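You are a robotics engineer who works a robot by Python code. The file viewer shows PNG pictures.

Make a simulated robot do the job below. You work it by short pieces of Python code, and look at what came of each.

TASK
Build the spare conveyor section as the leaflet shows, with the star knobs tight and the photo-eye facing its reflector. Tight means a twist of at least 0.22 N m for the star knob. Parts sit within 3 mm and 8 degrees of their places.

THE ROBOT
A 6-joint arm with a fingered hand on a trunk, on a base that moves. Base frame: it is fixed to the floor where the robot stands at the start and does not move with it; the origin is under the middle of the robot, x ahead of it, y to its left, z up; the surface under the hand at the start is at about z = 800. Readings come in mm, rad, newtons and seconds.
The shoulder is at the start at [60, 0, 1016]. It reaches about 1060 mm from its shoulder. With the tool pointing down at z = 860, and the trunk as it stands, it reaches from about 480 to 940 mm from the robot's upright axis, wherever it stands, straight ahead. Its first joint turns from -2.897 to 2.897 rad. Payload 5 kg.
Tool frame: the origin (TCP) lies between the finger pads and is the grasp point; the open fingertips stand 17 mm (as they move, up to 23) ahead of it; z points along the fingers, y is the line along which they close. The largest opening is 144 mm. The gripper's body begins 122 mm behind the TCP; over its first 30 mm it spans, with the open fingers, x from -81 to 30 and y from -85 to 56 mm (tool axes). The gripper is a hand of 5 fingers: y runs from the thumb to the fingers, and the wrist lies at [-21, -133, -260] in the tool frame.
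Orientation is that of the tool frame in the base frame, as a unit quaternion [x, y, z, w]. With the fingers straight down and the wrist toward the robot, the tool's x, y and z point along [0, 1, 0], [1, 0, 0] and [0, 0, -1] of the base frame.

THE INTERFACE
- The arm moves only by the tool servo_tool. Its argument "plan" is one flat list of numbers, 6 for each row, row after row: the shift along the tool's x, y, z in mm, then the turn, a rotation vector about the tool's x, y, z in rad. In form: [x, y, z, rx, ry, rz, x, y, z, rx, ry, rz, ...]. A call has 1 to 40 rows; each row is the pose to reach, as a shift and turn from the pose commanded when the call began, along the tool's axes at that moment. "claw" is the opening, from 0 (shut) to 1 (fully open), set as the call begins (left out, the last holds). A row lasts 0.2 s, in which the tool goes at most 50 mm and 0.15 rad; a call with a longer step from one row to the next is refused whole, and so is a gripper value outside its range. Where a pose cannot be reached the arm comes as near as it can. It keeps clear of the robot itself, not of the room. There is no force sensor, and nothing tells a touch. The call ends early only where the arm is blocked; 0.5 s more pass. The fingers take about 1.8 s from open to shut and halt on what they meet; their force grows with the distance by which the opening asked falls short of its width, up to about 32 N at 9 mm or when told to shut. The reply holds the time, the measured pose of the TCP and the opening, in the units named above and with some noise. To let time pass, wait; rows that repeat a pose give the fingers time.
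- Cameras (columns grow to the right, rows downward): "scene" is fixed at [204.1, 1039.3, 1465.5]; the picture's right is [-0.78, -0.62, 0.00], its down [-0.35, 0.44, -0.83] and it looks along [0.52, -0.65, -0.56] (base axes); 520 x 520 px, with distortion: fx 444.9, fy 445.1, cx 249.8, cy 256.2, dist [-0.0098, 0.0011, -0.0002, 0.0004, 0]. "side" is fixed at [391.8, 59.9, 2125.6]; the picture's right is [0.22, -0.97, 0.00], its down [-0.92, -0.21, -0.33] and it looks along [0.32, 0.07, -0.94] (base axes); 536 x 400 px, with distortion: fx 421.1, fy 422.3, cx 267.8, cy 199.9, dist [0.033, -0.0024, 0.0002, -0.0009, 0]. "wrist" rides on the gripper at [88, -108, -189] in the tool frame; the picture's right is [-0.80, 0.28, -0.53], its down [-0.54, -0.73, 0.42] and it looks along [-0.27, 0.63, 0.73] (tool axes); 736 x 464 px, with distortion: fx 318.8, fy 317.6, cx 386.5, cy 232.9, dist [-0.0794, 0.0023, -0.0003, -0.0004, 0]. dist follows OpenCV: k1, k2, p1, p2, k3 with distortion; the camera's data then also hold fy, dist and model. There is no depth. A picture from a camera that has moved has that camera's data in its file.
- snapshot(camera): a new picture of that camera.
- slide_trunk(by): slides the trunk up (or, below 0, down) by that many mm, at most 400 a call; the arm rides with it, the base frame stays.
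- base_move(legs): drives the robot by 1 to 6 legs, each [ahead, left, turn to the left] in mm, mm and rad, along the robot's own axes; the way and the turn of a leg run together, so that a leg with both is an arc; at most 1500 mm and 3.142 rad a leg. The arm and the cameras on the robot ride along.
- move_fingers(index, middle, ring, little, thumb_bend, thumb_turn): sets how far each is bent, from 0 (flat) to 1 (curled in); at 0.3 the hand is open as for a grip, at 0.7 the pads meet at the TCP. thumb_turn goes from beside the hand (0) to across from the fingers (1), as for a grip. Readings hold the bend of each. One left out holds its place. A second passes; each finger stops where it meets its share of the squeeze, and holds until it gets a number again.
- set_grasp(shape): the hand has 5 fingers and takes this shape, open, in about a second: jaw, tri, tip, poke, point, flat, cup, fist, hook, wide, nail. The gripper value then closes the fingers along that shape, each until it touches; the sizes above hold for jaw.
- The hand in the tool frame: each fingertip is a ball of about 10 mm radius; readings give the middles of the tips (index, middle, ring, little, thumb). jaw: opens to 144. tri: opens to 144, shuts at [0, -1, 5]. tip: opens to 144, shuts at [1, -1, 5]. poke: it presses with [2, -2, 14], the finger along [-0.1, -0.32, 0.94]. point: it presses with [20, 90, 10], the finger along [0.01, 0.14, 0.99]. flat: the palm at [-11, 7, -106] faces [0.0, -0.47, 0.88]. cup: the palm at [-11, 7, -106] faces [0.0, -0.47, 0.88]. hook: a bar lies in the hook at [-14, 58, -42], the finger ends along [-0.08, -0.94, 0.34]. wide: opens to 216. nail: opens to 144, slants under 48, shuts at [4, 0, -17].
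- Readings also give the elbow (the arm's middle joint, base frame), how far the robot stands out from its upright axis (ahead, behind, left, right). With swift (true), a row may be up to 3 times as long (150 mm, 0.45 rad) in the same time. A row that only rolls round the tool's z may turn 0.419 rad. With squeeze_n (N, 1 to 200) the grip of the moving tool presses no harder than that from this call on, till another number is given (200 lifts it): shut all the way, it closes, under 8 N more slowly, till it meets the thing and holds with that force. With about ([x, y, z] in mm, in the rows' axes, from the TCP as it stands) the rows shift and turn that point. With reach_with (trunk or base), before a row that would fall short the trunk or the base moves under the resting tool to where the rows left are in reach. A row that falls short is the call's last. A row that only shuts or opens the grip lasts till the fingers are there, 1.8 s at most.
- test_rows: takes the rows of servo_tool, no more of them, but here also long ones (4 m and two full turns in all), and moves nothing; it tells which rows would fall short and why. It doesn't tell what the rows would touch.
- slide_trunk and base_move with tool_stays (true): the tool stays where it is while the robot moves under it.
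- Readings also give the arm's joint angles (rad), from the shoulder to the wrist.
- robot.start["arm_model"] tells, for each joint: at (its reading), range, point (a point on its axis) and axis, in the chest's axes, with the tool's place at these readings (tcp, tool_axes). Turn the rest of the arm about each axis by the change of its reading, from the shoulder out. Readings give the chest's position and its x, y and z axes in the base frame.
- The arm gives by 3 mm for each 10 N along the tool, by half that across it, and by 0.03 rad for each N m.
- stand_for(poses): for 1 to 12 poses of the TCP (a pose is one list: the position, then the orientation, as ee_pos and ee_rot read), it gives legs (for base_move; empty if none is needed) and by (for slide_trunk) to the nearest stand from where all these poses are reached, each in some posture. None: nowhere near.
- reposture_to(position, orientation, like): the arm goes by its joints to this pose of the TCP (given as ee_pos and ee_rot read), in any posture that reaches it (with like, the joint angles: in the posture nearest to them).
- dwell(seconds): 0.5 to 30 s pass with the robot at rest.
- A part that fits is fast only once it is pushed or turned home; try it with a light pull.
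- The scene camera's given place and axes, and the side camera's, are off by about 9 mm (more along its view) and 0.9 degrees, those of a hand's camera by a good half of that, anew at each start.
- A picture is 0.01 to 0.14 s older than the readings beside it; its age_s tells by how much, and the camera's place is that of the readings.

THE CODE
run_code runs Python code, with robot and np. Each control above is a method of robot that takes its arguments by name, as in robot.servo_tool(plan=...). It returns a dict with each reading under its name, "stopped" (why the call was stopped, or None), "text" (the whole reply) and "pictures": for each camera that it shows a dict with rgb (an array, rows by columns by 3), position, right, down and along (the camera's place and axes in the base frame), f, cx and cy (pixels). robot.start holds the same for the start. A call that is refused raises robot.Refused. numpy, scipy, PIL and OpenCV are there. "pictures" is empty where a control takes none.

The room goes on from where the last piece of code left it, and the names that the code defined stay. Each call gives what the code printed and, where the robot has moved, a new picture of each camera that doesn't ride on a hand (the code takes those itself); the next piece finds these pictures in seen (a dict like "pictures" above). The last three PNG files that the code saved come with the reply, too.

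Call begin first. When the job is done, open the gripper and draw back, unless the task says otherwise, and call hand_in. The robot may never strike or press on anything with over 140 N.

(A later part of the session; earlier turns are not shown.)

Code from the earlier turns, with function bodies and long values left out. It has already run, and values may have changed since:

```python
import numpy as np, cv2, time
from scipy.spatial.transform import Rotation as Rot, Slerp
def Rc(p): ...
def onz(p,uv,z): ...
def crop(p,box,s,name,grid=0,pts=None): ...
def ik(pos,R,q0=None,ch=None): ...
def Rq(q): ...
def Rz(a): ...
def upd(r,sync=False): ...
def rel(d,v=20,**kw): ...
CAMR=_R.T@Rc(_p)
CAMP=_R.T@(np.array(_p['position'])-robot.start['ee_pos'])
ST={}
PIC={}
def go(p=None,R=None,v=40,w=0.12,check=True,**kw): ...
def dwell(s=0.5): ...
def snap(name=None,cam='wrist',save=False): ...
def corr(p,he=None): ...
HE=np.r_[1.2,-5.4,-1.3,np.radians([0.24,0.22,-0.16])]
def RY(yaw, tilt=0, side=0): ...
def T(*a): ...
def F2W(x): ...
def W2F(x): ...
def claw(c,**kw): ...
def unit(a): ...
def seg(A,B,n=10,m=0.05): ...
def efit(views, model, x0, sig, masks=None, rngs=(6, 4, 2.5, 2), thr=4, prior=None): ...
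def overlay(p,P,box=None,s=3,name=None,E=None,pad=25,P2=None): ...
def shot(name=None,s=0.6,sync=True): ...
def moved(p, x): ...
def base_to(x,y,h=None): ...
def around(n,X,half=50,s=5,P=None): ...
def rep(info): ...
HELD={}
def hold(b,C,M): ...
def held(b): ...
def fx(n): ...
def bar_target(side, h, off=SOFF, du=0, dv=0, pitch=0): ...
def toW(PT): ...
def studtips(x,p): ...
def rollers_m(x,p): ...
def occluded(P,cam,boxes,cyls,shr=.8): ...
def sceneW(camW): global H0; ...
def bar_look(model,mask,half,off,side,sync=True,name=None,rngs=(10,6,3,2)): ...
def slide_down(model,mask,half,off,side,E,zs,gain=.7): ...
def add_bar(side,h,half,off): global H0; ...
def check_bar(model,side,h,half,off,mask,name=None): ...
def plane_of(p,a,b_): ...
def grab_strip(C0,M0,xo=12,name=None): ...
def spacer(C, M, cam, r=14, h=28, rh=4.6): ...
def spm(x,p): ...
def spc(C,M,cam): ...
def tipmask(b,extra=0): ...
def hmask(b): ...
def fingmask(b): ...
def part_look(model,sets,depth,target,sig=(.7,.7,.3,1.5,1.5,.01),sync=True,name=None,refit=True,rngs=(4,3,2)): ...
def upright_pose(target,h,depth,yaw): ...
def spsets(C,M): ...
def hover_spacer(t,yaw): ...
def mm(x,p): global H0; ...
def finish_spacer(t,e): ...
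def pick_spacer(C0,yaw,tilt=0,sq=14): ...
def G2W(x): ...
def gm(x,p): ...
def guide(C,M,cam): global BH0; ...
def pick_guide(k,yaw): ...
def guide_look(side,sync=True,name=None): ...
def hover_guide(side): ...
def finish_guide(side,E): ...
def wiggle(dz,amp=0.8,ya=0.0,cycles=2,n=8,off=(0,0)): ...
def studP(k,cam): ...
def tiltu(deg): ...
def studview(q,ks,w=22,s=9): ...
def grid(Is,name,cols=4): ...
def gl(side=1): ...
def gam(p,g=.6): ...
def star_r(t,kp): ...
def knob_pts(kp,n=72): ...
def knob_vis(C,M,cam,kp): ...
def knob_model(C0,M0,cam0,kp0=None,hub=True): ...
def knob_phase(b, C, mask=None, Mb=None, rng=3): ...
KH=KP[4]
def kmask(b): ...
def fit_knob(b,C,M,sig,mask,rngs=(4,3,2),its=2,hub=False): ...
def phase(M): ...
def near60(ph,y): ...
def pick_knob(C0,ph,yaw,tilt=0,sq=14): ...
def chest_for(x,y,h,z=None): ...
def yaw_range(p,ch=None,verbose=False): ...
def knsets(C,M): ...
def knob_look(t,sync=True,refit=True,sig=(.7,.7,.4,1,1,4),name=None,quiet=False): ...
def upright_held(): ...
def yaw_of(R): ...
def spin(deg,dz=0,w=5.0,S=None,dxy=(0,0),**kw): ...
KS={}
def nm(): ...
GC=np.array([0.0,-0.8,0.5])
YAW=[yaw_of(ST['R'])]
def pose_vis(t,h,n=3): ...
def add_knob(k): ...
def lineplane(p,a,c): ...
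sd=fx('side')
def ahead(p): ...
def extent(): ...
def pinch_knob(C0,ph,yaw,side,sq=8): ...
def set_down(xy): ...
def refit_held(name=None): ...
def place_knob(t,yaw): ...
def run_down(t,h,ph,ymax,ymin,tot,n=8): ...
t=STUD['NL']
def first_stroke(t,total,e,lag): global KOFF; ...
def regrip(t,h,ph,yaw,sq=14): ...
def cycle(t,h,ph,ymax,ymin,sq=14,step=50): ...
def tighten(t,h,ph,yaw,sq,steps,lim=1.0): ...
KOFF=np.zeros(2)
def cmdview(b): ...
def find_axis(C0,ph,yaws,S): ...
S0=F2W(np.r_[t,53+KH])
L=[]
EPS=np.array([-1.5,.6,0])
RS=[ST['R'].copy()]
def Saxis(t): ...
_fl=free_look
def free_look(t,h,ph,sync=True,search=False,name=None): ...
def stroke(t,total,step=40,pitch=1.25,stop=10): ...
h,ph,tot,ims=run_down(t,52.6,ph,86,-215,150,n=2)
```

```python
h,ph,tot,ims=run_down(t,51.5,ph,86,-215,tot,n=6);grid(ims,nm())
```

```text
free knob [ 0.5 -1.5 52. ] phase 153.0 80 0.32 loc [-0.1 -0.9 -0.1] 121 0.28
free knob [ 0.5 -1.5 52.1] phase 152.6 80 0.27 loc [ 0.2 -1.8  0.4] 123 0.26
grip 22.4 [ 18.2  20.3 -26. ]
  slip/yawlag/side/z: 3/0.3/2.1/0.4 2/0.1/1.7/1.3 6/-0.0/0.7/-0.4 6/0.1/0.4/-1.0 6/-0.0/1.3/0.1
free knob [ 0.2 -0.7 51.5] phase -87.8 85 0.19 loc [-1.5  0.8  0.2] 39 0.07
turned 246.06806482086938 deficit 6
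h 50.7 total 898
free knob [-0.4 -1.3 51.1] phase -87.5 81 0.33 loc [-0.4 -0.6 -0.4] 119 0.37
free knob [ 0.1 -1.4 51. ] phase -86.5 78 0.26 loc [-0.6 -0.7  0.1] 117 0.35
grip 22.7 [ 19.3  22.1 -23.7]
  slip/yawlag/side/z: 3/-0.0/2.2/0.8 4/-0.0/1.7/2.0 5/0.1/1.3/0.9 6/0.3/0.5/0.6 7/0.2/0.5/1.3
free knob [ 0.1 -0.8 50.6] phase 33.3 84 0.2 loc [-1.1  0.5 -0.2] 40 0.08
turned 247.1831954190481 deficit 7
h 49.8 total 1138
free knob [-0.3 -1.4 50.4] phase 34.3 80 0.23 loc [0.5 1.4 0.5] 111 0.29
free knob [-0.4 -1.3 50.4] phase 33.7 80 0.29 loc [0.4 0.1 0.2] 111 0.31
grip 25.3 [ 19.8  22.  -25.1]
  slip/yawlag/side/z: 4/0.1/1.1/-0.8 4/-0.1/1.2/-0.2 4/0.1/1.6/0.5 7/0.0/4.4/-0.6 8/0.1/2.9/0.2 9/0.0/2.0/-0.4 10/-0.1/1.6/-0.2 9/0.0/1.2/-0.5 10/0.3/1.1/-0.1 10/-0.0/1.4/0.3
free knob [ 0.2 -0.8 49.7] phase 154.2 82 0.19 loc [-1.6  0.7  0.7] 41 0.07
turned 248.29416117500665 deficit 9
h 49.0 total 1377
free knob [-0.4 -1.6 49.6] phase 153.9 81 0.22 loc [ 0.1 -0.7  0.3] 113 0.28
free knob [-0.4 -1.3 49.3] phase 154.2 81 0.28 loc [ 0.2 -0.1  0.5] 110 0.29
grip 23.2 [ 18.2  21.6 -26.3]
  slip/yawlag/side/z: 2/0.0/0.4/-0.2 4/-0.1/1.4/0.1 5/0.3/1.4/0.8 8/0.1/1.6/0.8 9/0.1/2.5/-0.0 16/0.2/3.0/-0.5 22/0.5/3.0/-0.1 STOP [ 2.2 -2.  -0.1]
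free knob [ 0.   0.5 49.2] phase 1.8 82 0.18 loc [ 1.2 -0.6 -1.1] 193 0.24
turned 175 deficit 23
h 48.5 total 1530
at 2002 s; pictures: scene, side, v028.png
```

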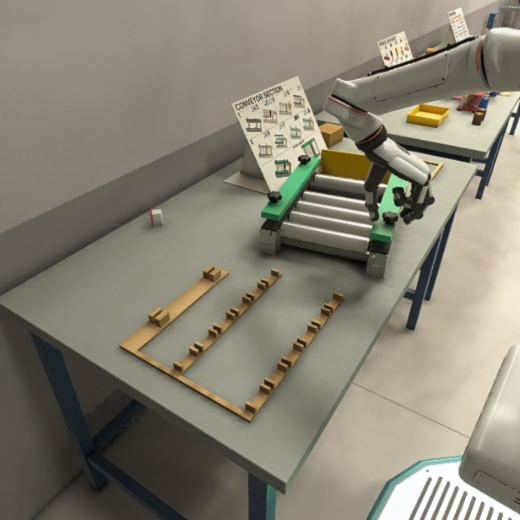

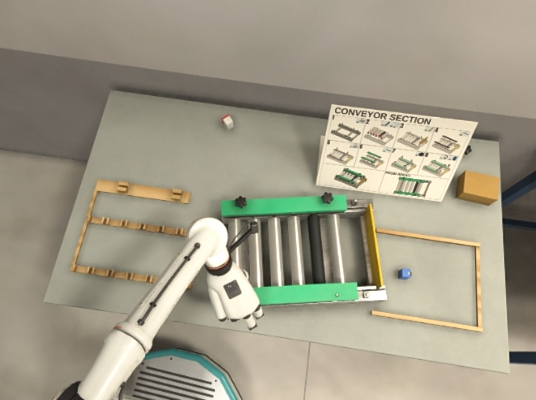

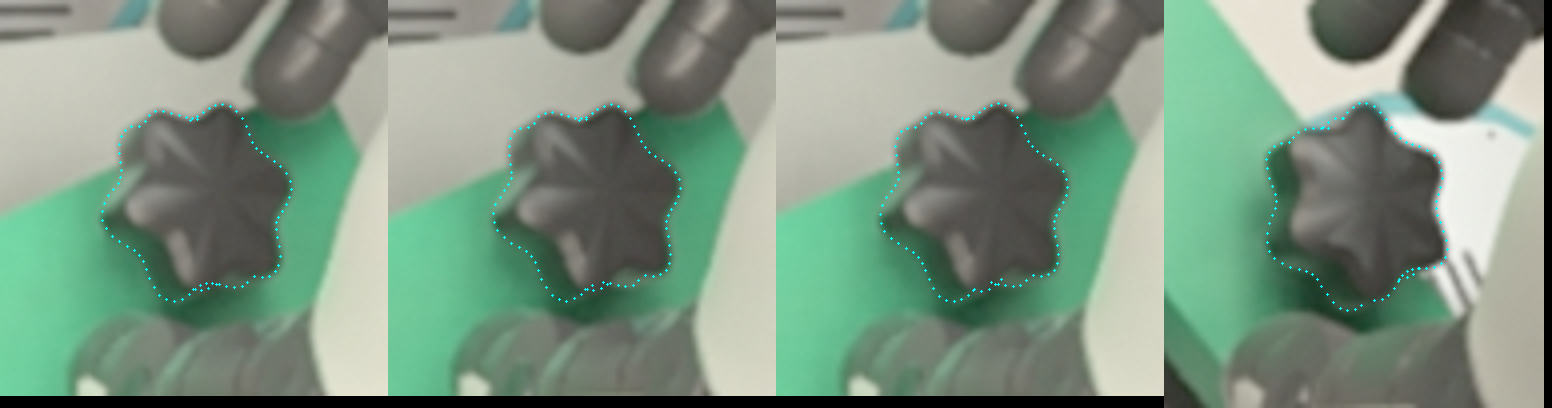

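```python
ph=tighten(t,49.0,ph,-85,28,[6]*11,lim=1.1)
```

```text
free knob [-0.8  0.8 49.3] phase 2.1 77 0.21 loc [-1.5 -0.6  1.8] 315 0.31
free knob [-0.9  0.8 49.3] phase 1.9 77 0.2 loc [-0.6  0.2  0.6] 319 0.28
grip 24.2 [ 17.8  22.5 -22.8]
  start [ 0.48  0.02 -0.75 -0.07 -0.13  0.21]
  turned 6 lag [ 1.37  0.3  -0.33 -0.28 -0.21  0.93] tips [ 13.5  17.8 -12.8  22.5  -1.  -23.5]
  turned 12 lag [ 0.87 -0.1  -0.27 -0.12 -0.1   0.73] tips [ 12.1  18.  -12.8  22.5   0.1 -22.6]
  turned 18 lag [ 1.18 -0.03 -0.2  -0.07 -0.09  0.73] tips [ 12.1  18.  -12.8  22.5  -0.6 -23.7]
  turned 24 lag [ 0.93 -0.08 -1.15 -0.2  -0.24  0.49] tips [ 12.1  18.  -12.8  22.5   0.5 -23.1]
  turned 30 lag [ 1.15 -0.04 -0.75 -0.11 -0.04  0.79] tips [ 12.1  18.  -12.8  22.5   0.2 -22.7]
  turned 36 lag [ 1.05 -0.15 -0.52 -0.29 -0.45  0.87] tips [ 12.1  18.  -12.8  22.5   0.  -22.6]
  turned 42 lag [ 1.38 -0.21 -0.18 -0.02 -0.45  0.65] tips [ 12.1  18.  -12.8  22.5  -0.8 -23.1]
  turned 48 lag [ 0.87 -0.28 -0.24 -0.12 -0.35  0.94] tips [ 12.1  18.  -11.8  23.5   0.4 -22.8]
  turned 54 lag [ 0.94 -0.34 -0.69 -0.06 -0.61  0.97] tips [ 12.1  18.  -11.8  23.5  -1.6 -22.6]
  turned 60 lag [ 0.72 -0.12 -0.51  0.06 -0.6   0.79] tips [ 12.8  17.8 -11.8  23.5   0.2 -23.3]
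  turned 66 lag [ 0.73  0.1  -0.52 -0.3  -0.34  1.2 ] tips [ 12.8  17.8 -11.8  23.5   0.2 -23.3]
  free [-0.59  2.19  0.01 -0.17 -0.29  0.35] => torque 0.50 Nm
free knob [ 0.   1.2 49.7] phase -0.3 84 0.26 loc [-1.5 -0.7  0.7] 168 0.24
  knob turned 62.1
at 2027 s; pictures: scene, side
```

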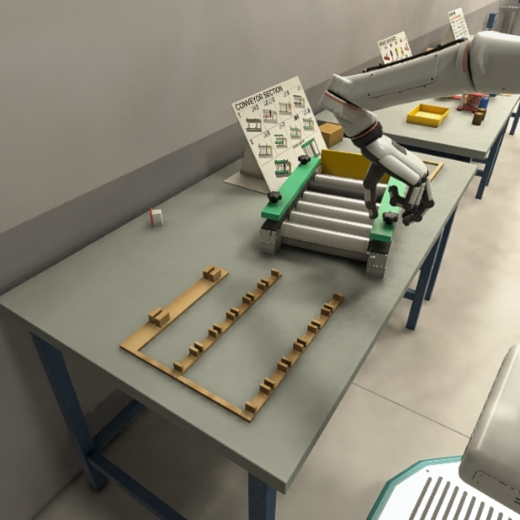

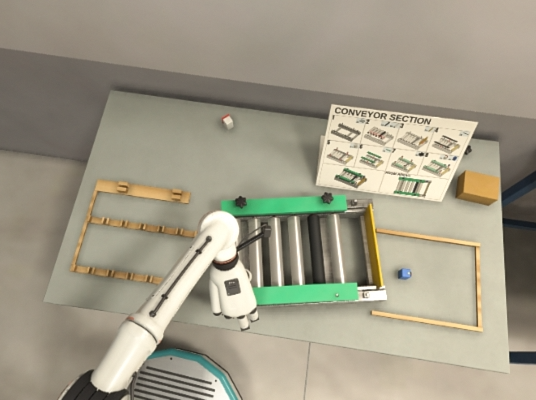

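```python
KS['NL']=ph;add_knob('NL')
rel([0,0,30],v=10,quiet=True);rel([0,0,45],v=15,quiet=True)
spin(0-YAW[0],0,w=7,S=ST['p']);YAW[0]=0;go([600,300,1020],RY(0),v=20,quiet=True)
base_to(190,-380,0.0)
s=snap(cam='scene');crop(gam(s),(380,120,520,360),5,nm(),grid=20)
s=snap(cam='side');crop(gam(s),(400,90,536,230),8,nm(),grid=20)
```

```text
base None [188.7, -379.5, -0.015] [191.4, -373.9, 1013.1] [784.3, -446.8, 1022.3]
at 2041 s; pictures: scene, side, v029.png, v030.png
```

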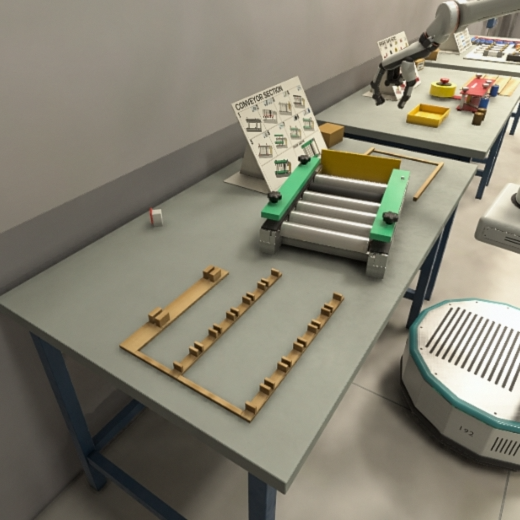

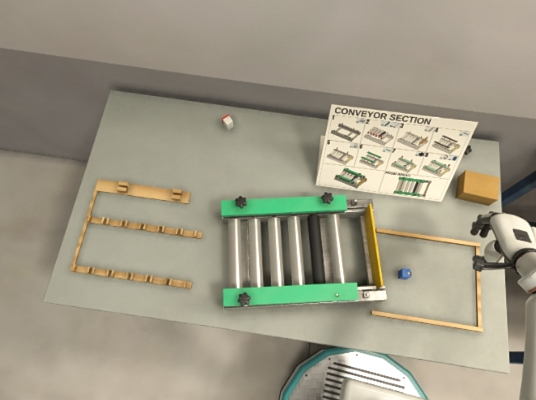

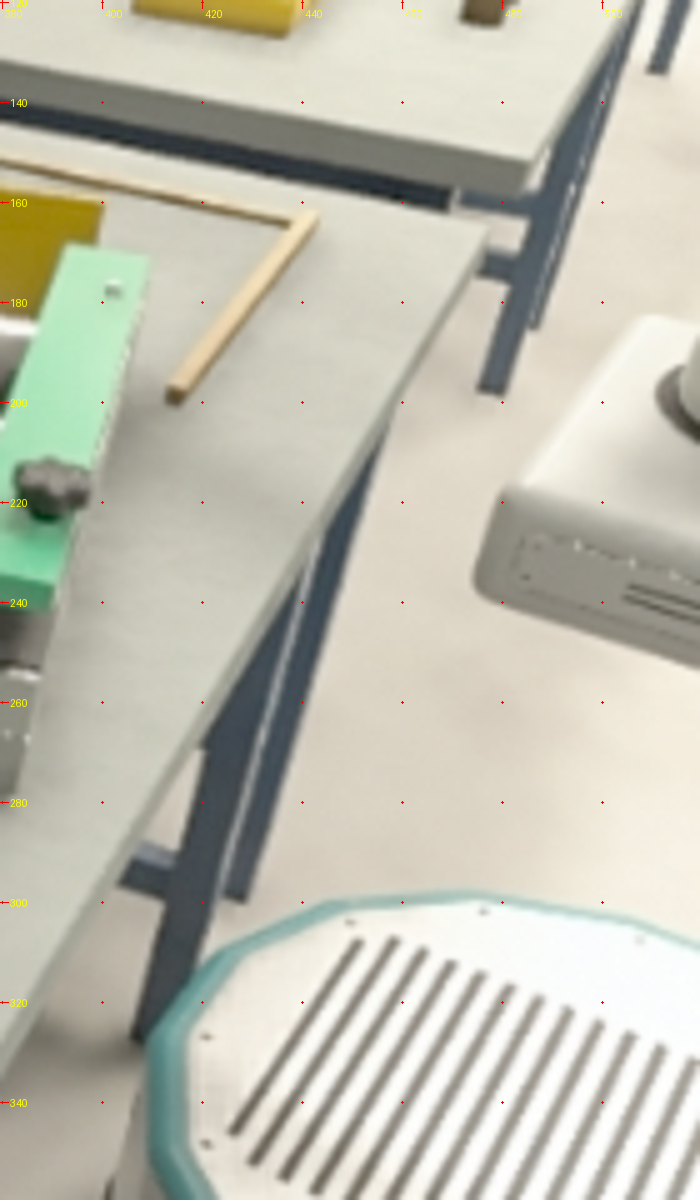

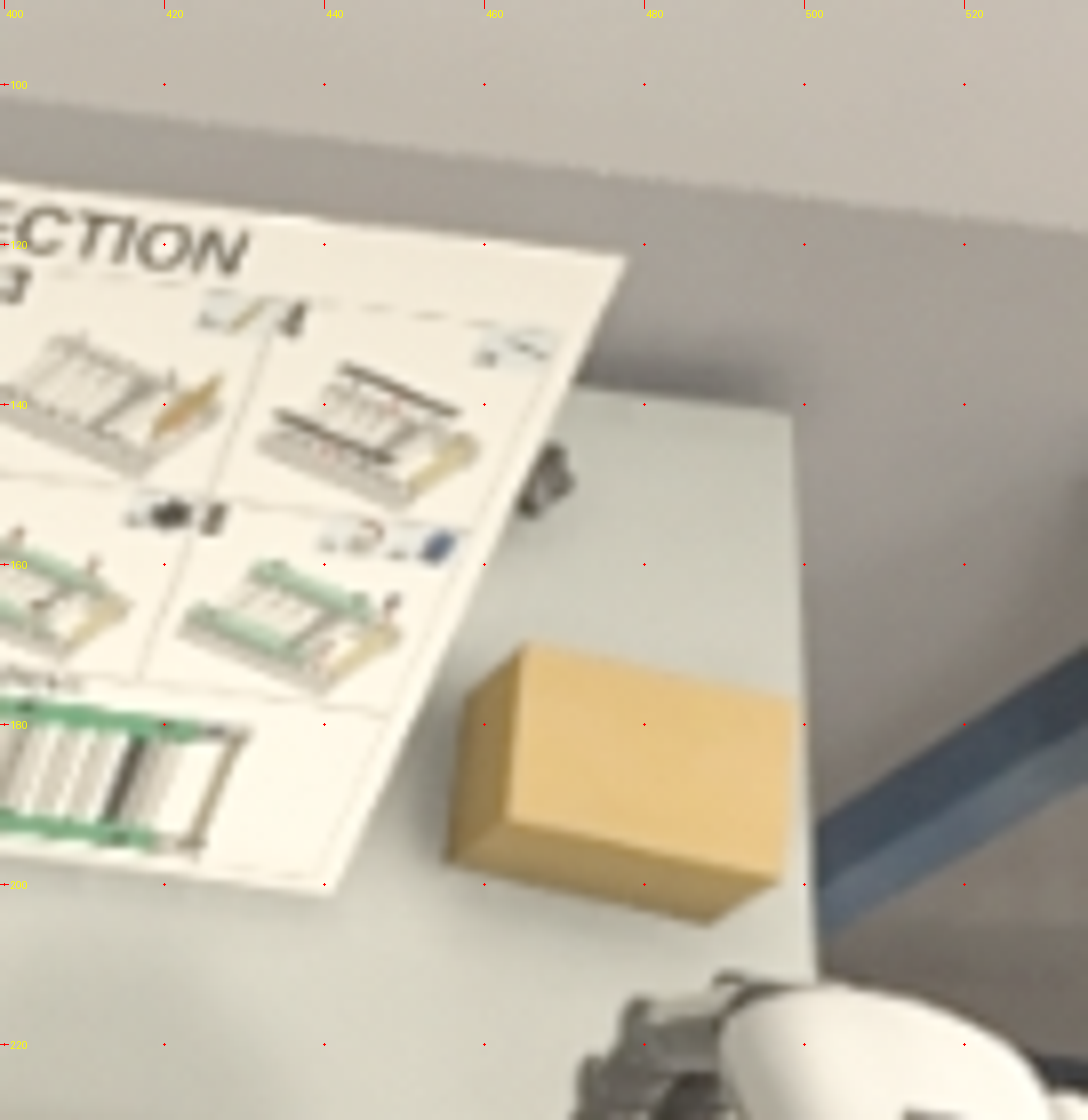

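```python
sc=fx('scene');print('leg',onz(sc,(406,328),0),onz(sc,(428,300),0))
K4=np.array([1191,-480.6,820.5])
for k,(p,yaw,tl) in enumerate([((900,-600,960),20,5),((1000,-680,930),25,15),((1020,-720,930),45,15)]):
    go(p,RY(yaw,tl),v=20,w=.08,quiet=True);b=shot('Q%d'%k);print(b['position']);crop(gam(b),(0,0,620,464),2.4,nm(),grid=50)
```

```text
leg [ 568.103 -581.747    0.   ] [ 558.588 -842.248    0.   ]
[ 748.63  -561.17  1137.919]
[ 817.455 -665.936 1085.055]
Traceback (most recent call last):
  File "code177", line 5, in <module>
    go(p,RY(yaw,tl),v=20,w=.08,quiet=True);b=shot('Q%d'%k);print(b['position']);crop(gam(b),(0,0,620,464),2.4,nm(),grid=50)
    ~~^^^^^^^^^^^^^^^^^^^^^^^^^^^^^^^^^^^^
RuntimeError: precheck row 2/5 err 9.7 dq 0.29 q [ 0.63  1.29  0.    0.21  0.38  1.65 -1.83] p [1011.589 -703.869  930.146]
at 2047 s; pictures: scene, side, v031.png, v032.png
```

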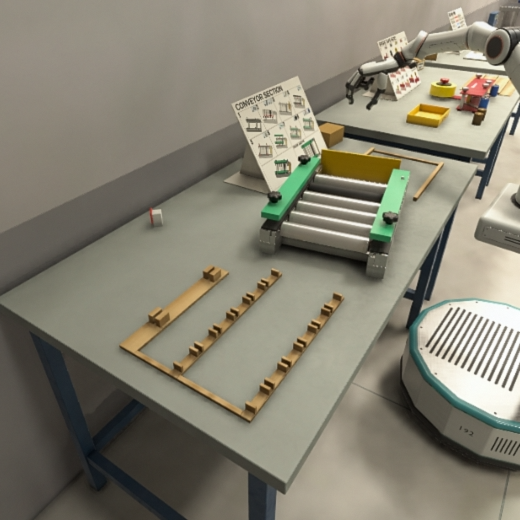

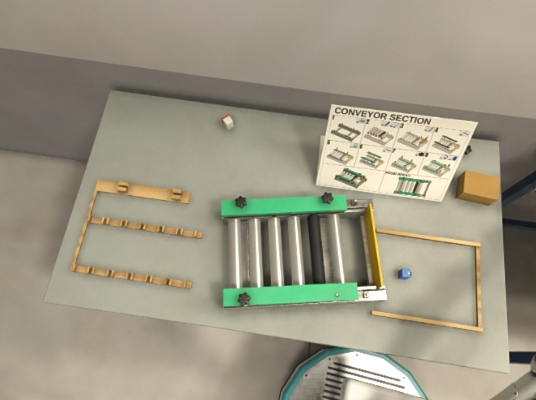

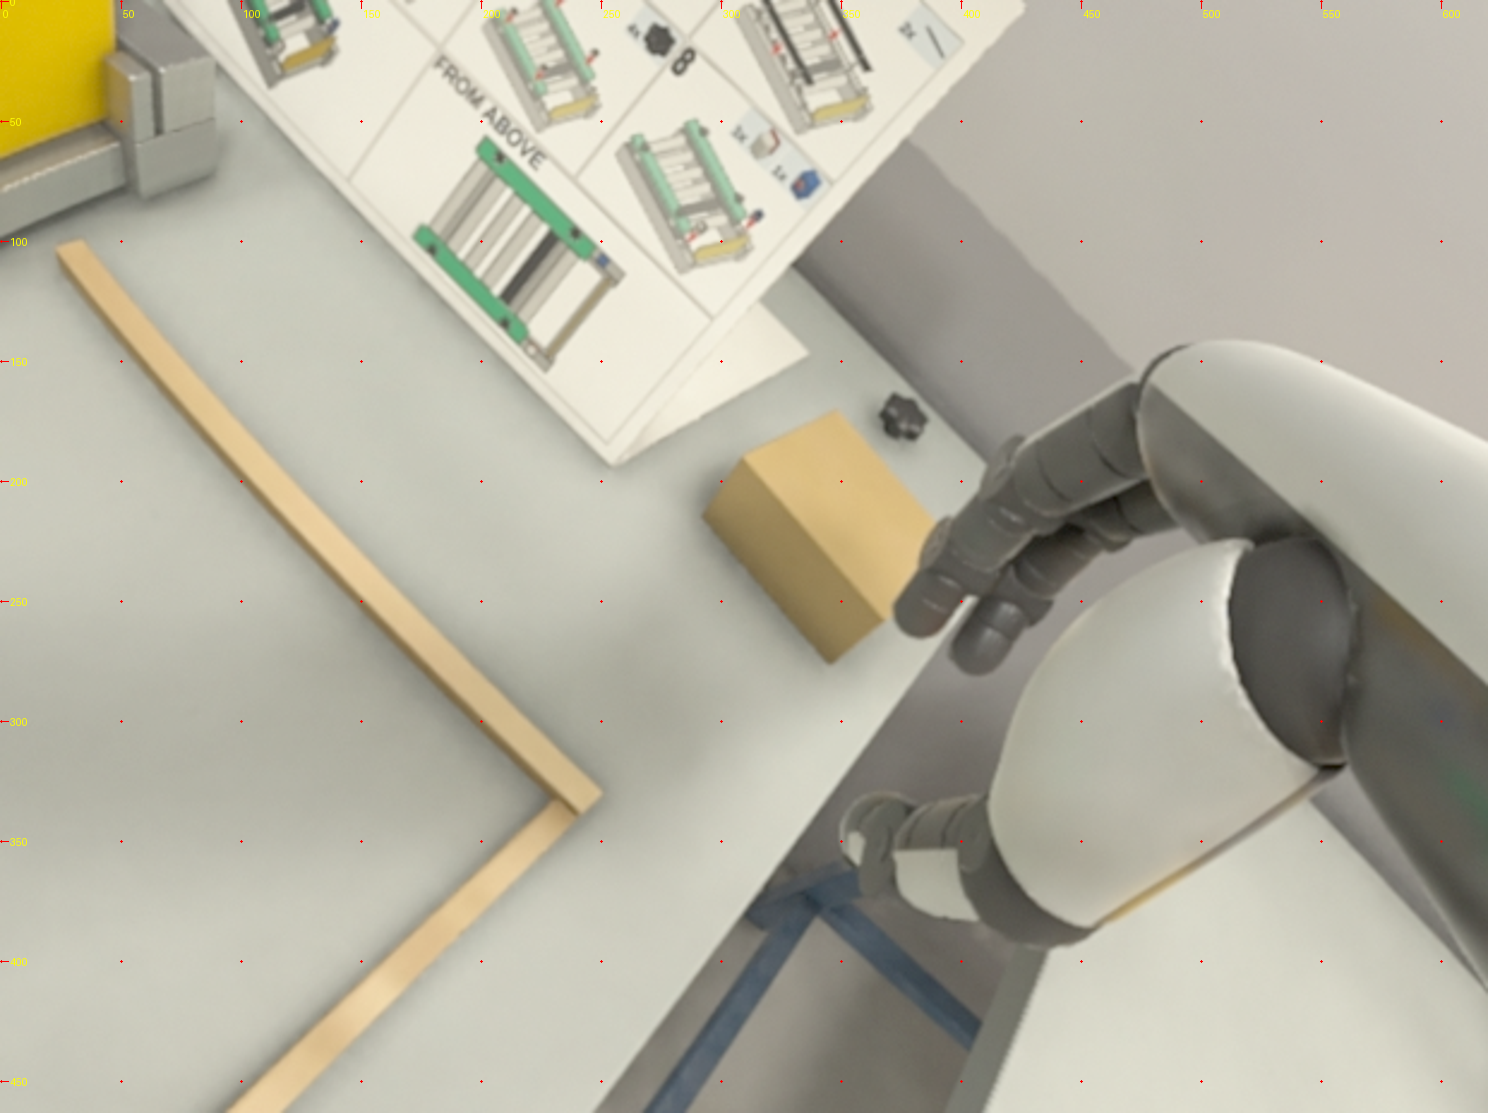

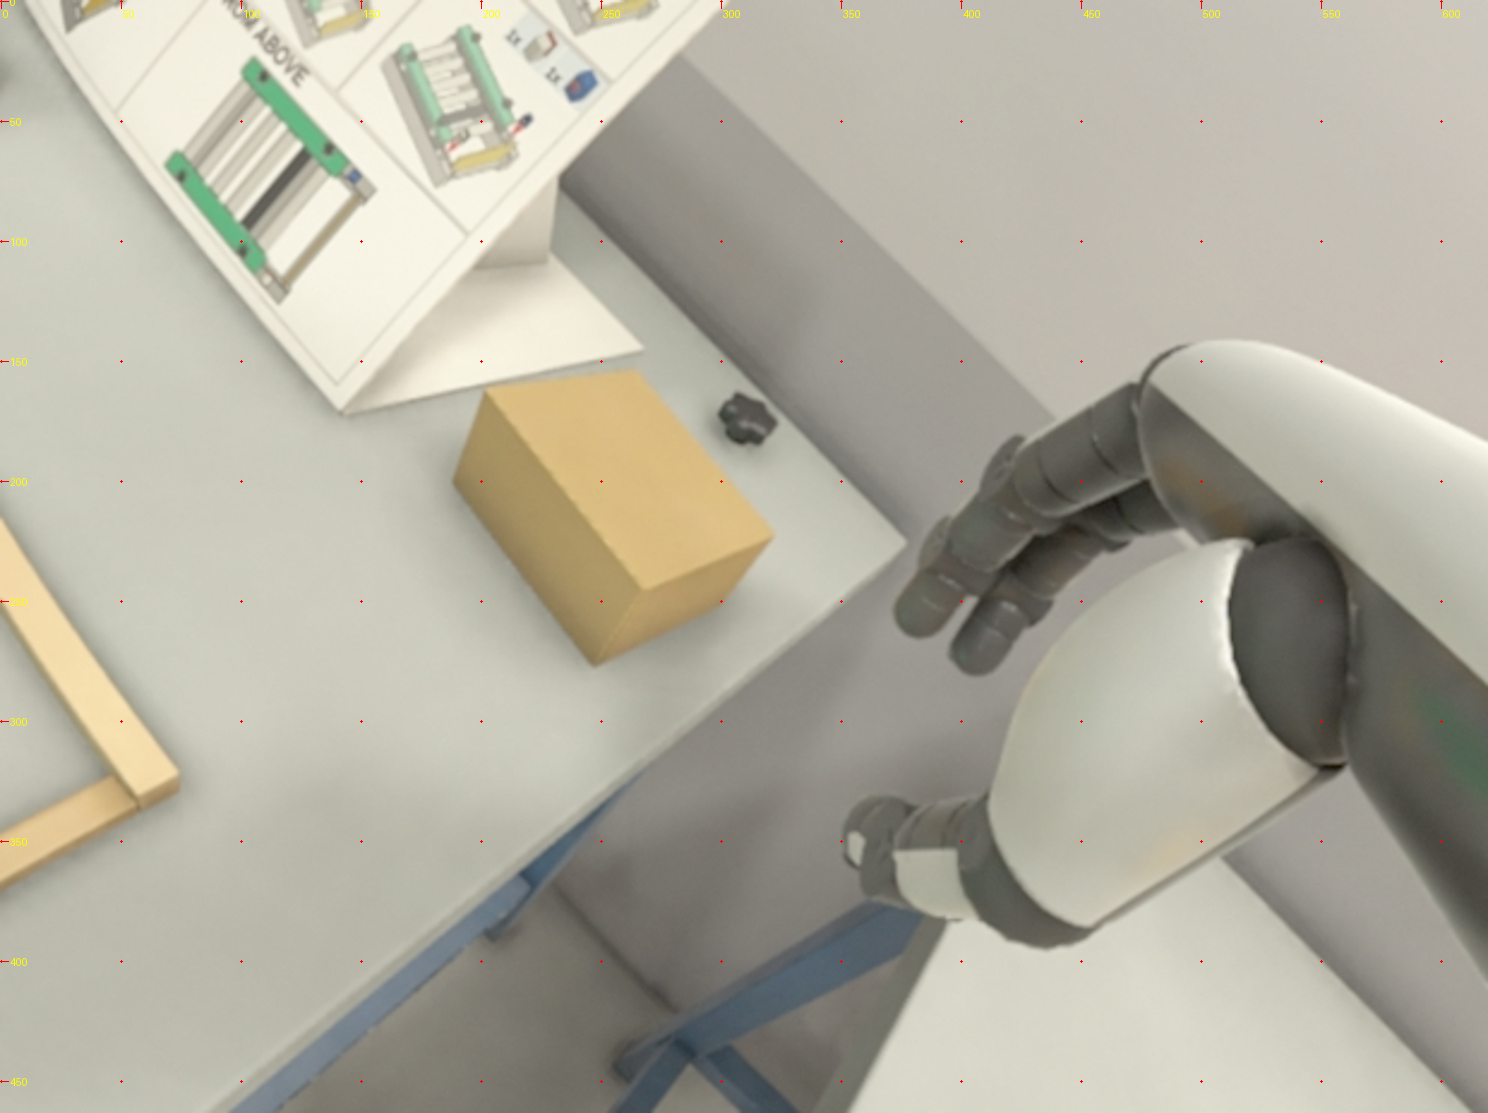

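```python
Q0,Q1=corr(PIC['Q0']),corr(PIC['Q1']);s_=2.4
def px(x,y): return (x/s_-.5,y/s_-.5)
print('foot corner',T('Q0',px(810,352),'Q1',px(645,349)))
print('leaf BR',T('Q0',px(612,466),'Q1',px(341,414)))
print('prop',onz(Q1,px(549,262),803),onz(Q1,px(472,268),803))
print('carton top NL',T('Q0',px(744,458),'Q1',px(487,390)),'FL',T('Q0',px(835,410),'Q1',px(638,371)),'NR',T('Q0',px(885,621),'Q1',px(643,590)))
print('carton FR',onz(Q1,px(774,535),862),'table corner',onz(Q1,px(908,541),799.5),'far edge',onz(Q1,px(560,184),799.5))
print('leaf TR',onz(Q0,px(1025,6),1064))
for z in(920,930,940):
    out=[]
    for p,a,c in((Q0,px(910,140),px(1135,372)),(Q1,px(683,55),px(1055,418)),(sd,(400,102.3),(535.5,118.5))):
        A,B=onz(p,a,z),onz(p,c,z);k=(B[0]-A[0])/(B[1]-A[1]);out+=[A[0]+k*(-480-A[1]),k]
    print(z,np.round(out,3))
for b in(Q0,Q1):
    p4=knob_phase(b,K4)[0];C,M,i=fit_knob(b,K4,Rz(p4),[5,5,.5,.1,.1,6],None,rngs=(6,4,2));print(C,phase(M),rep(i))
K4=C;PH4=phase(M)
```

```text
foot corner (array([1175.467, -400.464,  801.305]), [0.37, 0.42])
leaf BR (array([ 983.297, -418.219,  802.937]), [0.23, 0.29])
prop [1159.191 -318.875  803.   ] [1102.862 -324.147  803.   ]
carton top NL (array([1007.356, -466.718,  858.597]), [0.71, 0.89]) FL (array([1090.879, -464.925,  854.526]), [1.11, 1.31]) NR (array([1005.327, -574.027,  857.879]), [0.24, 0.32])
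carton FR [1080.114 -576.892  862.   ] table corner [1255.907 -596.254  799.5  ] far edge [1232.082 -226.421  799.5  ]
leaf TR [1126.829 -406.653 1064.   ]
920 [1286.457   -0.09  1293.832   -0.063 1267.825   -0.081]
930 [1261.443   -0.09  1264.262   -0.063 1260.984   -0.081]
940 [1236.428   -0.09  1234.692   -0.063 1254.142   -0.081]
[1185.929 -480.536  820.448] 20.79224889142897 [-4.53  2.28 -0.05  0.01 -0.01 -5.21] n70 med0.25 sd[0.76 0.28 0.49 0.1  0.1  1.49]
[1188.925 -480.434  820.575] 20.032443742124233 [-1.86  0.93  0.08  0.   -0.01 -1.97] n68 med0.30 sd[0.84 0.25 0.49 0.1  0.1  1.43]
at 2047 s; pictures: none, as the robot has not moved
```

```python
HS_tip=np.array([[0,33,4,10],[2,54,-14,11],[4,73,-42,12],[8,66,-75,13],[12,58,-108,18],
 [-14,48,-62,12],[-37,42,-70,12],[-58,32,-80,12],[-14,55,-100,15],[-40,48,-105,15],[-66,30,-108,15],[-13,-5,-67,10],[-36,-10,-79,10],[-53,-12,-87,10],
 [14,36,-130,20],[-20,38,-128,20],[-60,22,-132,22],[8,-10,-160,26],[-55,-20,-165,27],[-20,-70,-205,44],[-21,-133,-260,58],
 [0,-34,4,10],[-2,-47,-24,13.5],[0,-57,-66,16],[5,-58,-105,26],[89,-113,-190,25],[60,-112,-207,13],[35,-110,-222,13]],float)
LB=np.array([983.3,-418.2,803]);LT=np.array([1127,-406.7,1064]);LD=unit([-32,418,0]);LU=unit(LT-LB);LN=unit(np.cross(LD,LU))
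def d_box(X,lo,hi): return np.linalg.norm(np.maximum(np.maximum(lo-X,X-hi),0),axis=1)
def clear(p,R,HS=HS_tip,detail=False):
    X=p+HS[:,:3]@R.T;r=HS[:,3]
    wall=(1260-0.075*(X[:,1]+480)-X[:,0])*.997-r
    Y=(X-LB)@np.c_[LD,LU,LN];leaf=d_box(Y,np.array([0,0,-3]),np.array([420,299,3]))-r
    cart=d_box(X,np.array([1005,-578,790]),np.array([1091,-464,859]))-r
    prop=d_box(X,np.array([1040,-326,790]),np.array([1160,-80,960]))-r
    o=[wall.min(),leaf.min(),cart.min(),prop.min()]
    return (np.round(o,0),[wall.argmin(),leaf.argmin(),cart.argmin()]) if detail else min(o)
def base_ok(x,y): 
    return x<=389.5+(739.6-y)*.0773-212 and d_box(np.array([[x,y,0]]),np.array([520,-630,-1]),np.array([570,-580,1]))[0]>=333
bases=[(max(x for x in range(100,300,2) if base_ok(x,y)),y) for y in range(-520,-340,20)];print(bases)
res=[]
for yaw in range(20,111,10):
    for side in range(-45,1,5):
        for tl in(0,4):
            R=RY(yaw,tl,side);p=K4-[0,0,4.5]-R@[0,0,4.3];c=clear(p,R);w=p+R@[-21,-133,-260]
            d=min(np.hypot(w[0]-B[0]-60,w[1]-B[1]-4) for B in bases)
            res.append((c,yaw,side,tl,d,w[2]))
for r in sorted([r for r in res if r[4]<765],reverse=True)[:14]:
    R=RY(r[1],r[3],r[2]);print(np.round(r,0),clear(K4-[0,0,4.5]-R@[0,0,4.3],R,detail=True))
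R=RY(44.5,0,-22);n=np.array([.9974,.072,0]);print('check extent',((HS_tip[:,:3]@R.T)@n+HS_tip[:,3]).max())
```

```text
[(192, -520), (196, -500), (202, -480), (208, -460), (216, -440), (226, -420), (238, -400), (252, -380), (262, -360)]
[  28.   60.  -25.    4.  741. 1055.] (array([31., 34., 28., 63.]), [np.int64(7), np.int64(17), np.int64(24)])
[  28.   70.  -30.    0.  745. 1055.] (array([38., 30., 28., 59.]), [np.int64(7), np.int64(17), np.int64(24)])
[  27.   60.  -25.    0.  746. 1064.] (array([27., 29., 32., 57.]), [np.int64(7), np.int64(17), np.int64(23)])
[  24.   50.  -25.    0.  730. 1064.] (array([24., 26., 28., 58.]), [np.int64(7), np.int64(17), np.int64(23)])
[  24.   60.  -20.    4.  763. 1062.] (array([24., 43., 34., 68.]), [np.int64(7), np.int64(17), np.int64(23)])
[  23.   50.  -25.    4.  722. 1055.] (array([27., 27., 23., 62.]), [np.int64(2), np.int64(17), np.int64(23)])
[  23.   70.  -30.    4.  744. 1046.] (array([41., 37., 23., 65.]), [np.int64(7), np.int64(17), np.int64(24)])
[  23.   50.  -20.    4.  742. 1062.] (array([23., 37., 28., 69.]), [np.int64(7), np.int64(17), np.int64(23)])
[  23.   80.  -35.    0.  748. 1045.] (array([52., 34., 23., 66.]), [np.int64(7), np.int64(14), np.int64(24)])
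[  21.   60.  -30.    4.  721. 1046.] (array([38., 25., 21., 59.]), [np.int64(7), np.int64(17), np.int64(24)])
[  21.   60.  -30.    0.  725. 1055.] (array([34., 21., 26., 53.]), [np.int64(7), np.int64(17), np.int64(24)])
[  20.   70.  -35.    0.  724. 1045.] (array([47., 23., 20., 57.]), [np.int64(7), np.int64(17), np.int64(24)])
[  19.   80.  -35.    4.  751. 1035.] (array([53., 34., 19., 69.]), [np.int64(0), np.int64(14), np.int64(24)])
[  19.   90.  -40.    0.  758. 1032.] (array([59., 32., 19., 69.]), [np.int64(0), np.int64(14), np.int64(24)])
check extent 55.022526988246575
at 2047 s; pictures: none, as the robot has not moved
```

```python
R4=RY(50,0,-26);p4=K4-[0,0,4.5]-R4@[0,0,4.3]
WAY=[p4+[-200,-50,110],p4+[-40,-25,85],p4+[-12,-8,38],p4+[0,0,24],p4]
for a,c in zip(WAY,WAY[1:]):
    print([int(clear(a+(c-a)*s,R4)) for s in np.linspace(0,1,6)])
for B in((240,-372,0.05),(245,-372,0.05),(250,-365,0.05)):
    ch=chest_for(*B);print(B,[(np.round(ik(w,R4,[0,1,0,.9,.3,1,-1.6],ch)[1],1),np.round(ik(w,R4,[0,1,0,.9,.3,1,-1.6],ch)[0][3],2)) for w in WAY])
```

```text
[53, 32, 21, 8, 2, 6]
[6, 8, 14, 16, 13, 12]
[12, 12, 12, 13, 14, 15]
[15, 17, 18, 20, 22, 24]
(240, -372, 0.05) [(np.float64(0.0), np.float64(1.61)), (np.float64(0.0), np.float64(0.9)), (np.float64(0.0), np.float64(0.77)), (np.float64(0.0), np.float64(0.69)), (np.float64(0.0), np.float64(0.71))]
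(245, -372, 0.05) [(np.float64(0.0), np.float64(1.63)), (np.float64(0.0), np.float64(0.94)), (np.float64(0.0), np.float64(0.82)), (np.float64(0.0), np.float64(0.74)), (np.float64(0.0), np.float64(0.76))]
(250, -365, 0.05) [(np.float64(0.0), np.float64(1.64)), (np.float64(0.0), np.float64(0.96)), (np.float64(0.0), np.float64(0.84)), (np.float64(0.0), np.float64(0.77)), (np.float64(0.0), np.float64(0.79))]
at 2047 s; pictures: none, as the robot has not moved
```

```python
WAY=[p4+[-200,-90,100],p4+[-60,-70,85],p4+[-20,-40,55],p4+[-8,-16,32],p4+[-2,-4,24],p4+[0,0,20],p4]
for a,c in zip(WAY,WAY[1:]):
    print([int(clear(a+(c-a)*s,R4)) for s in np.linspace(0,1,6)],clear(c,R4,detail=True))
ch=chest_for(245,-372,0.05);print([(float(np.round(ik(w,R4,[0,1,0,.9,.3,1,-1.6],ch)[1],1)),float(np.round(ik(w,R4,[0,1,0,.9,.3,1,-1.6],ch)[0][3],2))) for w in WAY])
go([880,-560,980],RY(30,0,-10),v=20,w=.08,quiet=True)
upd(robot.set_grasp(shape='tip'));claw(0.32)
base_to(244,-372,0.05)
```

```text
[47, 44, 41, 38, 35, 35] (array([ 90.,  45.,  35., 128.]), [np.int64(2), np.int64(4), np.int64(21)])
[35, 33, 34, 35, 35, 37] (array([48., 38., 42., 94.]), [np.int64(2), np.int64(14), np.int64(22)])
[37, 37, 32, 28, 24, 21] (array([34., 22., 40., 70.]), [np.int64(2), np.int64(17), np.int64(22)])
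[21, 20, 19, 18, 17, 16] (array([27., 17., 41., 60.]), [np.int64(2), np.int64(17), np.int64(23)])
[16, 16, 16, 16, 16, 16] (array([25., 17., 39., 56.]), [np.int64(2), np.int64(17), np.int64(23)])
[16, 18, 19, 21, 22, 24] (array([25., 24., 27., 56.]), [np.int64(2), np.int64(17), np.int64(23)])
[(0.0, 1.58), (0.0, 0.98), (0.0, 0.79), (0.0, 0.77), (0.0, 0.75), (0.0, 0.74), (0.0, 0.76)]
base None [244.4, -366.0, 0.047] [247.2, -364.4, 1013.4] [943.1, -504.5, 982.1]
at 2054 s; pictures: scene, side
```

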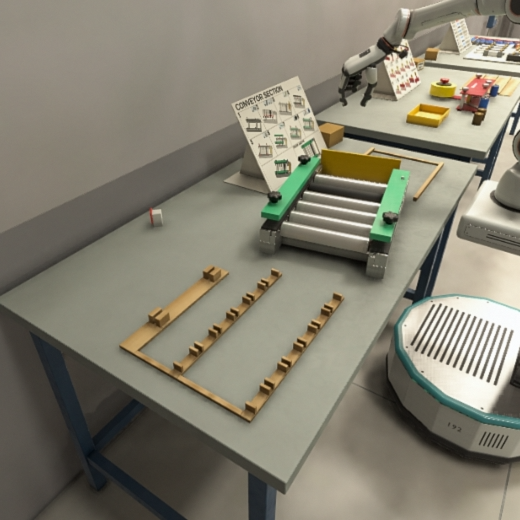

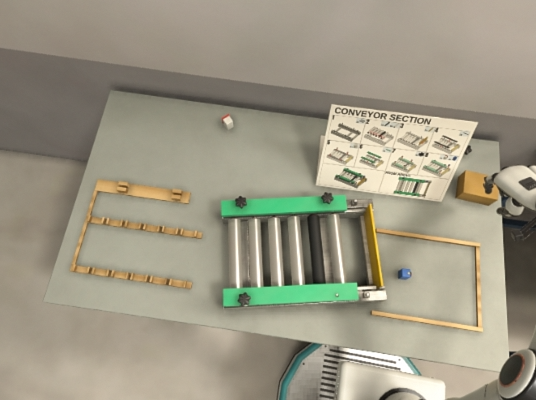

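```python
R4=RY(53,2,-24);p4=K4-[0,0,4.5]-R4@[0,0,4.3]
OFFS=[[-200,-90,100],[-60,-70,85],[-20,-40,55],[-8,-16,32],[-2,-4,24],[0,0,20],[0,0,0]]
print([clear(p4+o,R4,detail=True)[0] for o in OFFS]);print([round(ik(p4+o,R4)[0][3],2) for o in OFFS])
go(p4+OFFS[0],R4,v=15,w=.06,quiet=True);go(p4+OFFS[1],v=12,quiet=True);b=shot('Q2');go(p4+OFFS[2],v=6,quiet=True);b=shot('Q3')
C,M,i=fit_knob(b,K4,Rz(PH4),[5,5,.5,.1,.1,6],kmask(b),rngs=(6,4,2));print(C,phase(M),rep(i),ST['r']['stands out'])
overlay(gam(b),np.vstack([i['P'],seg(LB,LT,20)[0]]),(0,0,736,464),2,nm())
s=snap(cam='side');X=b['tp']+HS_tip[:,:3]@b['tR'].T;overlay(gam(sd|{'rgb':s['rgb']}),X,(420,80,536,220),8,nm())
```

```text
[array([232.,  86.,  49., 164.]), array([ 91.,  48.,  35., 134.]), array([49., 40., 42., 99.]), array([35., 31., 42., 75.]), array([28., 24., 41., 64.]), array([26., 23., 40., 61.]), array([26., 29., 28., 61.])]
[np.float64(1.52), np.float64(0.89), np.float64(0.68), np.float64(0.66), np.float64(0.63), np.float64(0.63), np.float64(0.64)]
[1186.32  -479.798  820.96 ] 19.080231715575405 [-2.23  1.49  0.38 -0.   -0.02 -0.95] n74 med0.22 sd[0.54 0.15 0.45 0.1  0.1  0.76] [968.0, 319.0, 319.0, 319.0]
at 2062 s; pictures: scene, side, v033.png, v034.png
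```

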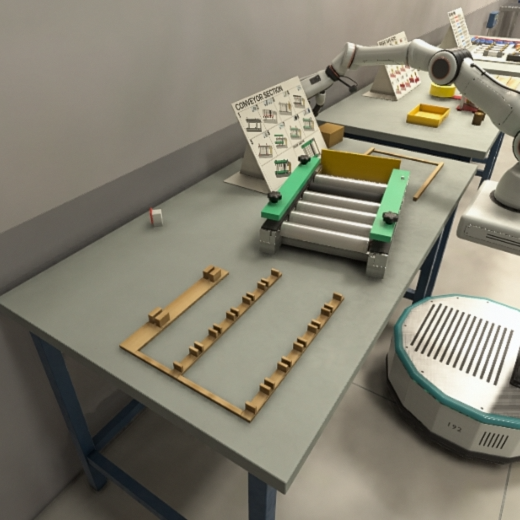

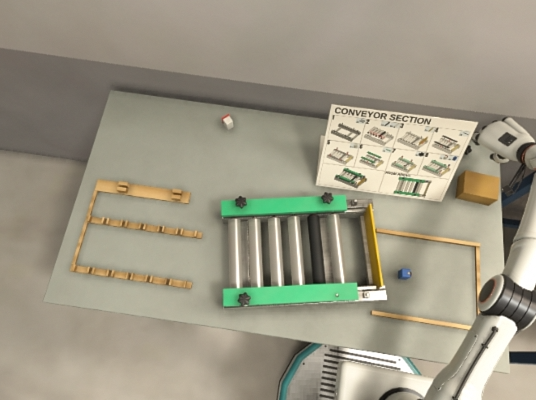

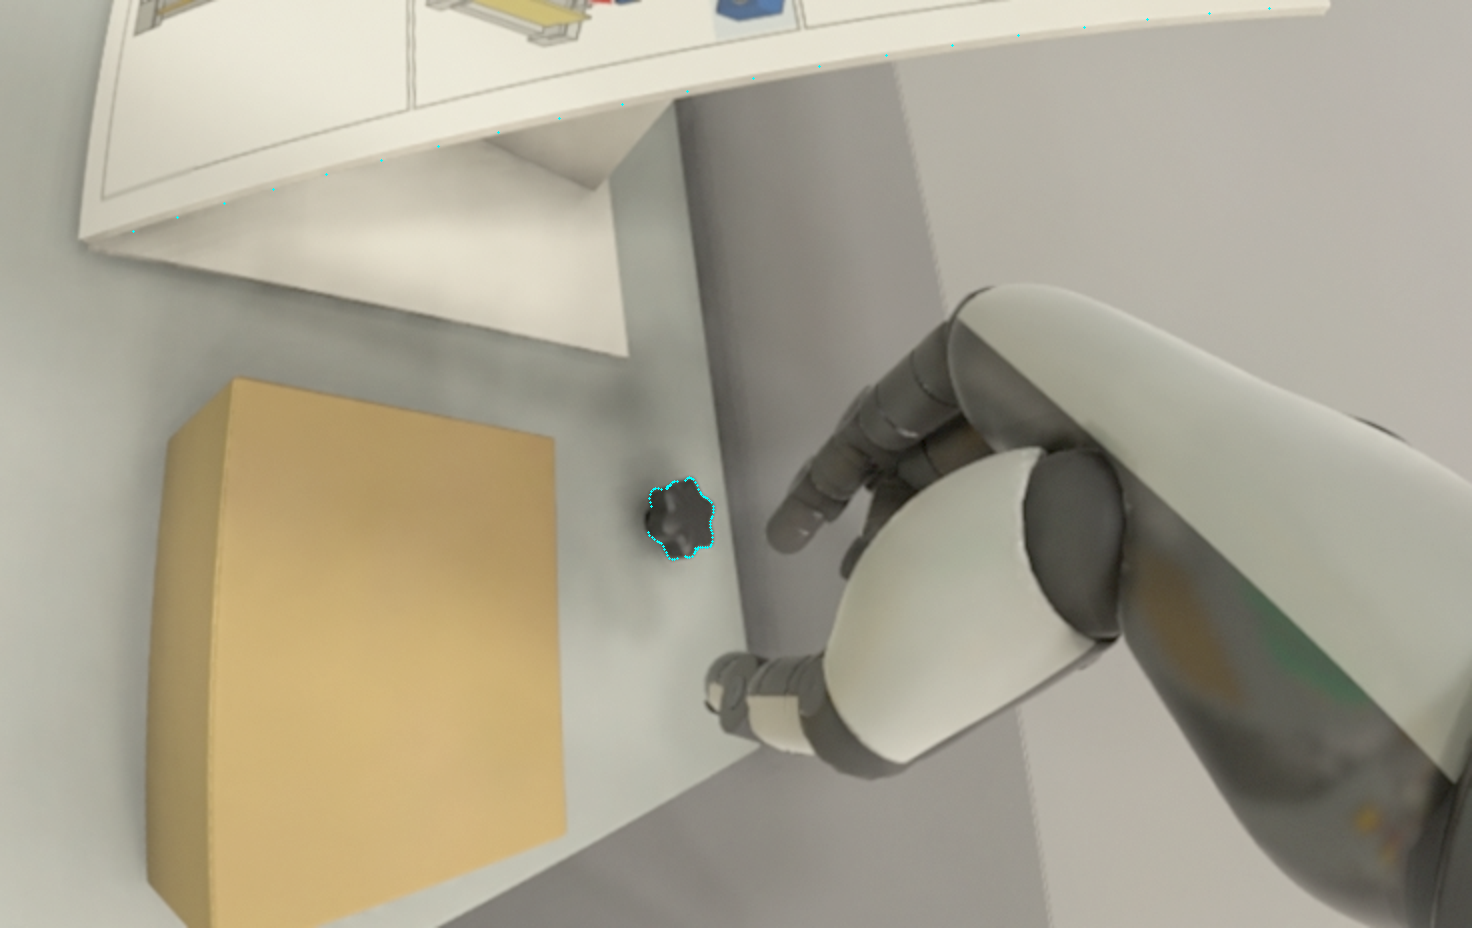

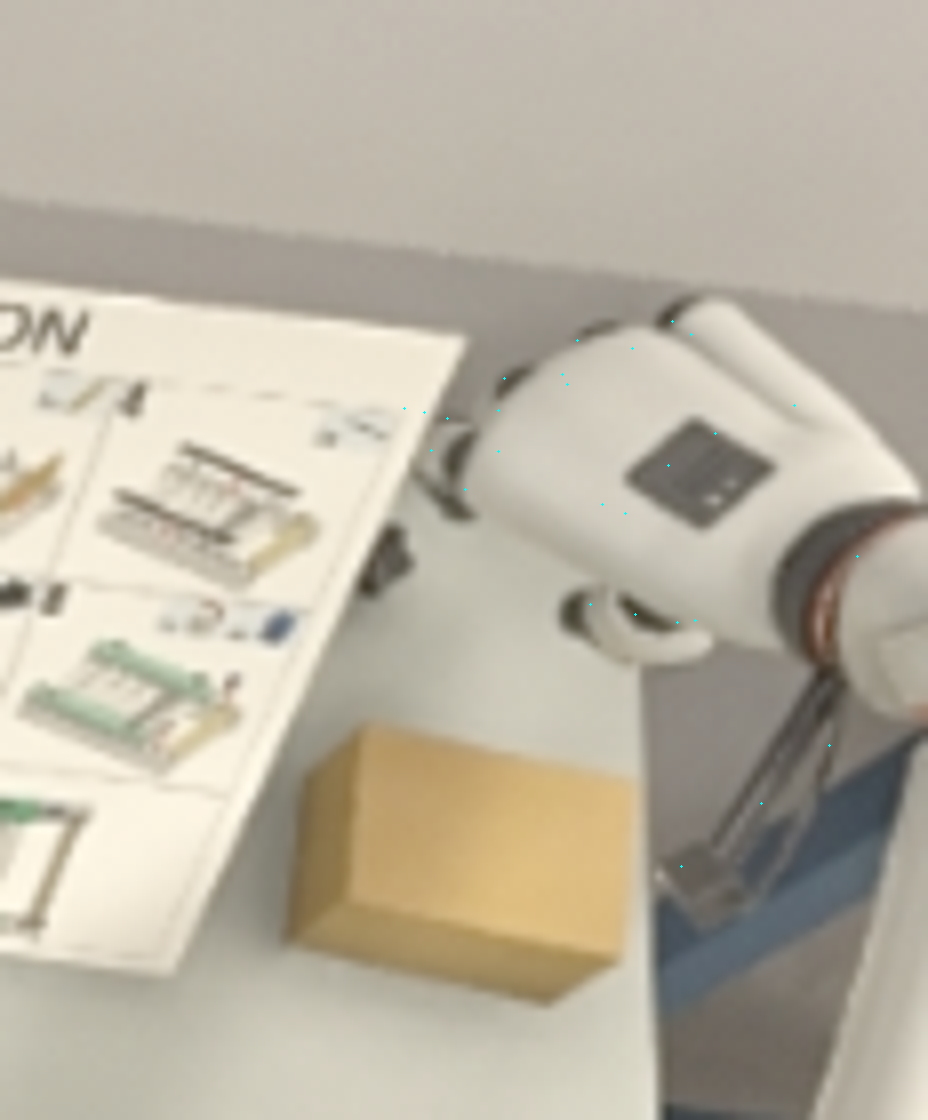

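```python
Gc=np.array([-.3,-.3,4.3]);up=np.array([0,0,4.5])
def tgt(C): return np.r_[C[:2],820.5]-up-R4@Gc
for o in(OFFS[3],OFFS[5],[0,0,9]):
    if o==OFFS[5]: go(tgt(C)+OFFS[4],R4,v=4,quiet=True)
    go(tgt(C)+o,R4,v=4,quiet=True);b=shot(sync=False);lg=b['tp']-ST['p'];print('lag',lg.round(1))
    if np.linalg.norm(lg)>3.8: raise RuntimeError('touch?')
    b=shot();C,M,i1=fit_knob(b,np.r_[C[:2],820.5],M,[2,2,.4,.2,.2,3],kmask(b));print(C,phase(M),rep(i1))
go(tgt(C),R4,v=3,quiet=True);claw(0,squeeze_n=8);r=dwell(.8);print(r['width'],r['fingertips'])
b=shot(sync=False);C,M,i1=fit_knob(b,C,M,[2,2,.7,2,2,6],kmask(b),rngs=(4,3,2));hold(b,C,M);print(HELD['c'],rep(i1));I0=around(gam(b),C-[0,0,5],55,6,i1['P'])
rel([-3,-3,10],v=4,quiet=True)
b=shot(sync=False);C,M,i1=fit_knob(b,*held(b),[1.5,1.5,.6,6,6,4],kmask(b));hold(b,C,M);print(HELD['c'],M[:,2],rep(i1))
grid([I0,around(gam(b),C-[0,0,5],55,6,i1['P'])],nm())
```

```text
lag [-1.3 -0.3  0.2]
[1186.36  -479.649  820.779] 19.764515971283394 [ 0.09  0.13  0.28 -0.04 -0.12  0.68] n72 med0.23 sd[0.47 0.17 0.36 0.2  0.2  0.75]
lag [ 1.  -1.9 -0.9]
[1186.518 -481.062  820.564] 19.573383158847026 [-0.33 -1.38  0.06 -0.05 -0.09 -0.19] n71 med0.25 sd[0.46 0.2  0.35 0.2  0.19 0.76]
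lag [-0.4  1.5  0.2]
[1185.369 -480.475  820.632] 20.046239626168322 [-0.89  0.94  0.14 -0.02 -0.14  0.47] n67 med0.28 sd[0.48 0.2  0.35 0.2  0.19 0.8 ]
25.4 [[0.5, 24.3, 6.6], [-11.9, -3.8, -83.1], [-35.4, -6.9, -91.7], [-52.5, -8.3, -99.9], [0.0, -22.5, 4.3]]
[-2.933  0.251  1.119] [ 0.96 -1.57  0.46 -3.17 -0.25 -1.05] n28 med0.17 sd[0.83 0.29 0.62 1.26 0.96 1.33]
[-2.796  0.307  0.895] [-0.038  0.087  0.995] [-0.08  0.2   0.16 -2.1   0.16 -1.32] n30 med0.25 sd[0.7  0.28 0.54 1.7  1.08 1.47]
at 2077 s; pictures: scene, side, v035.png
```

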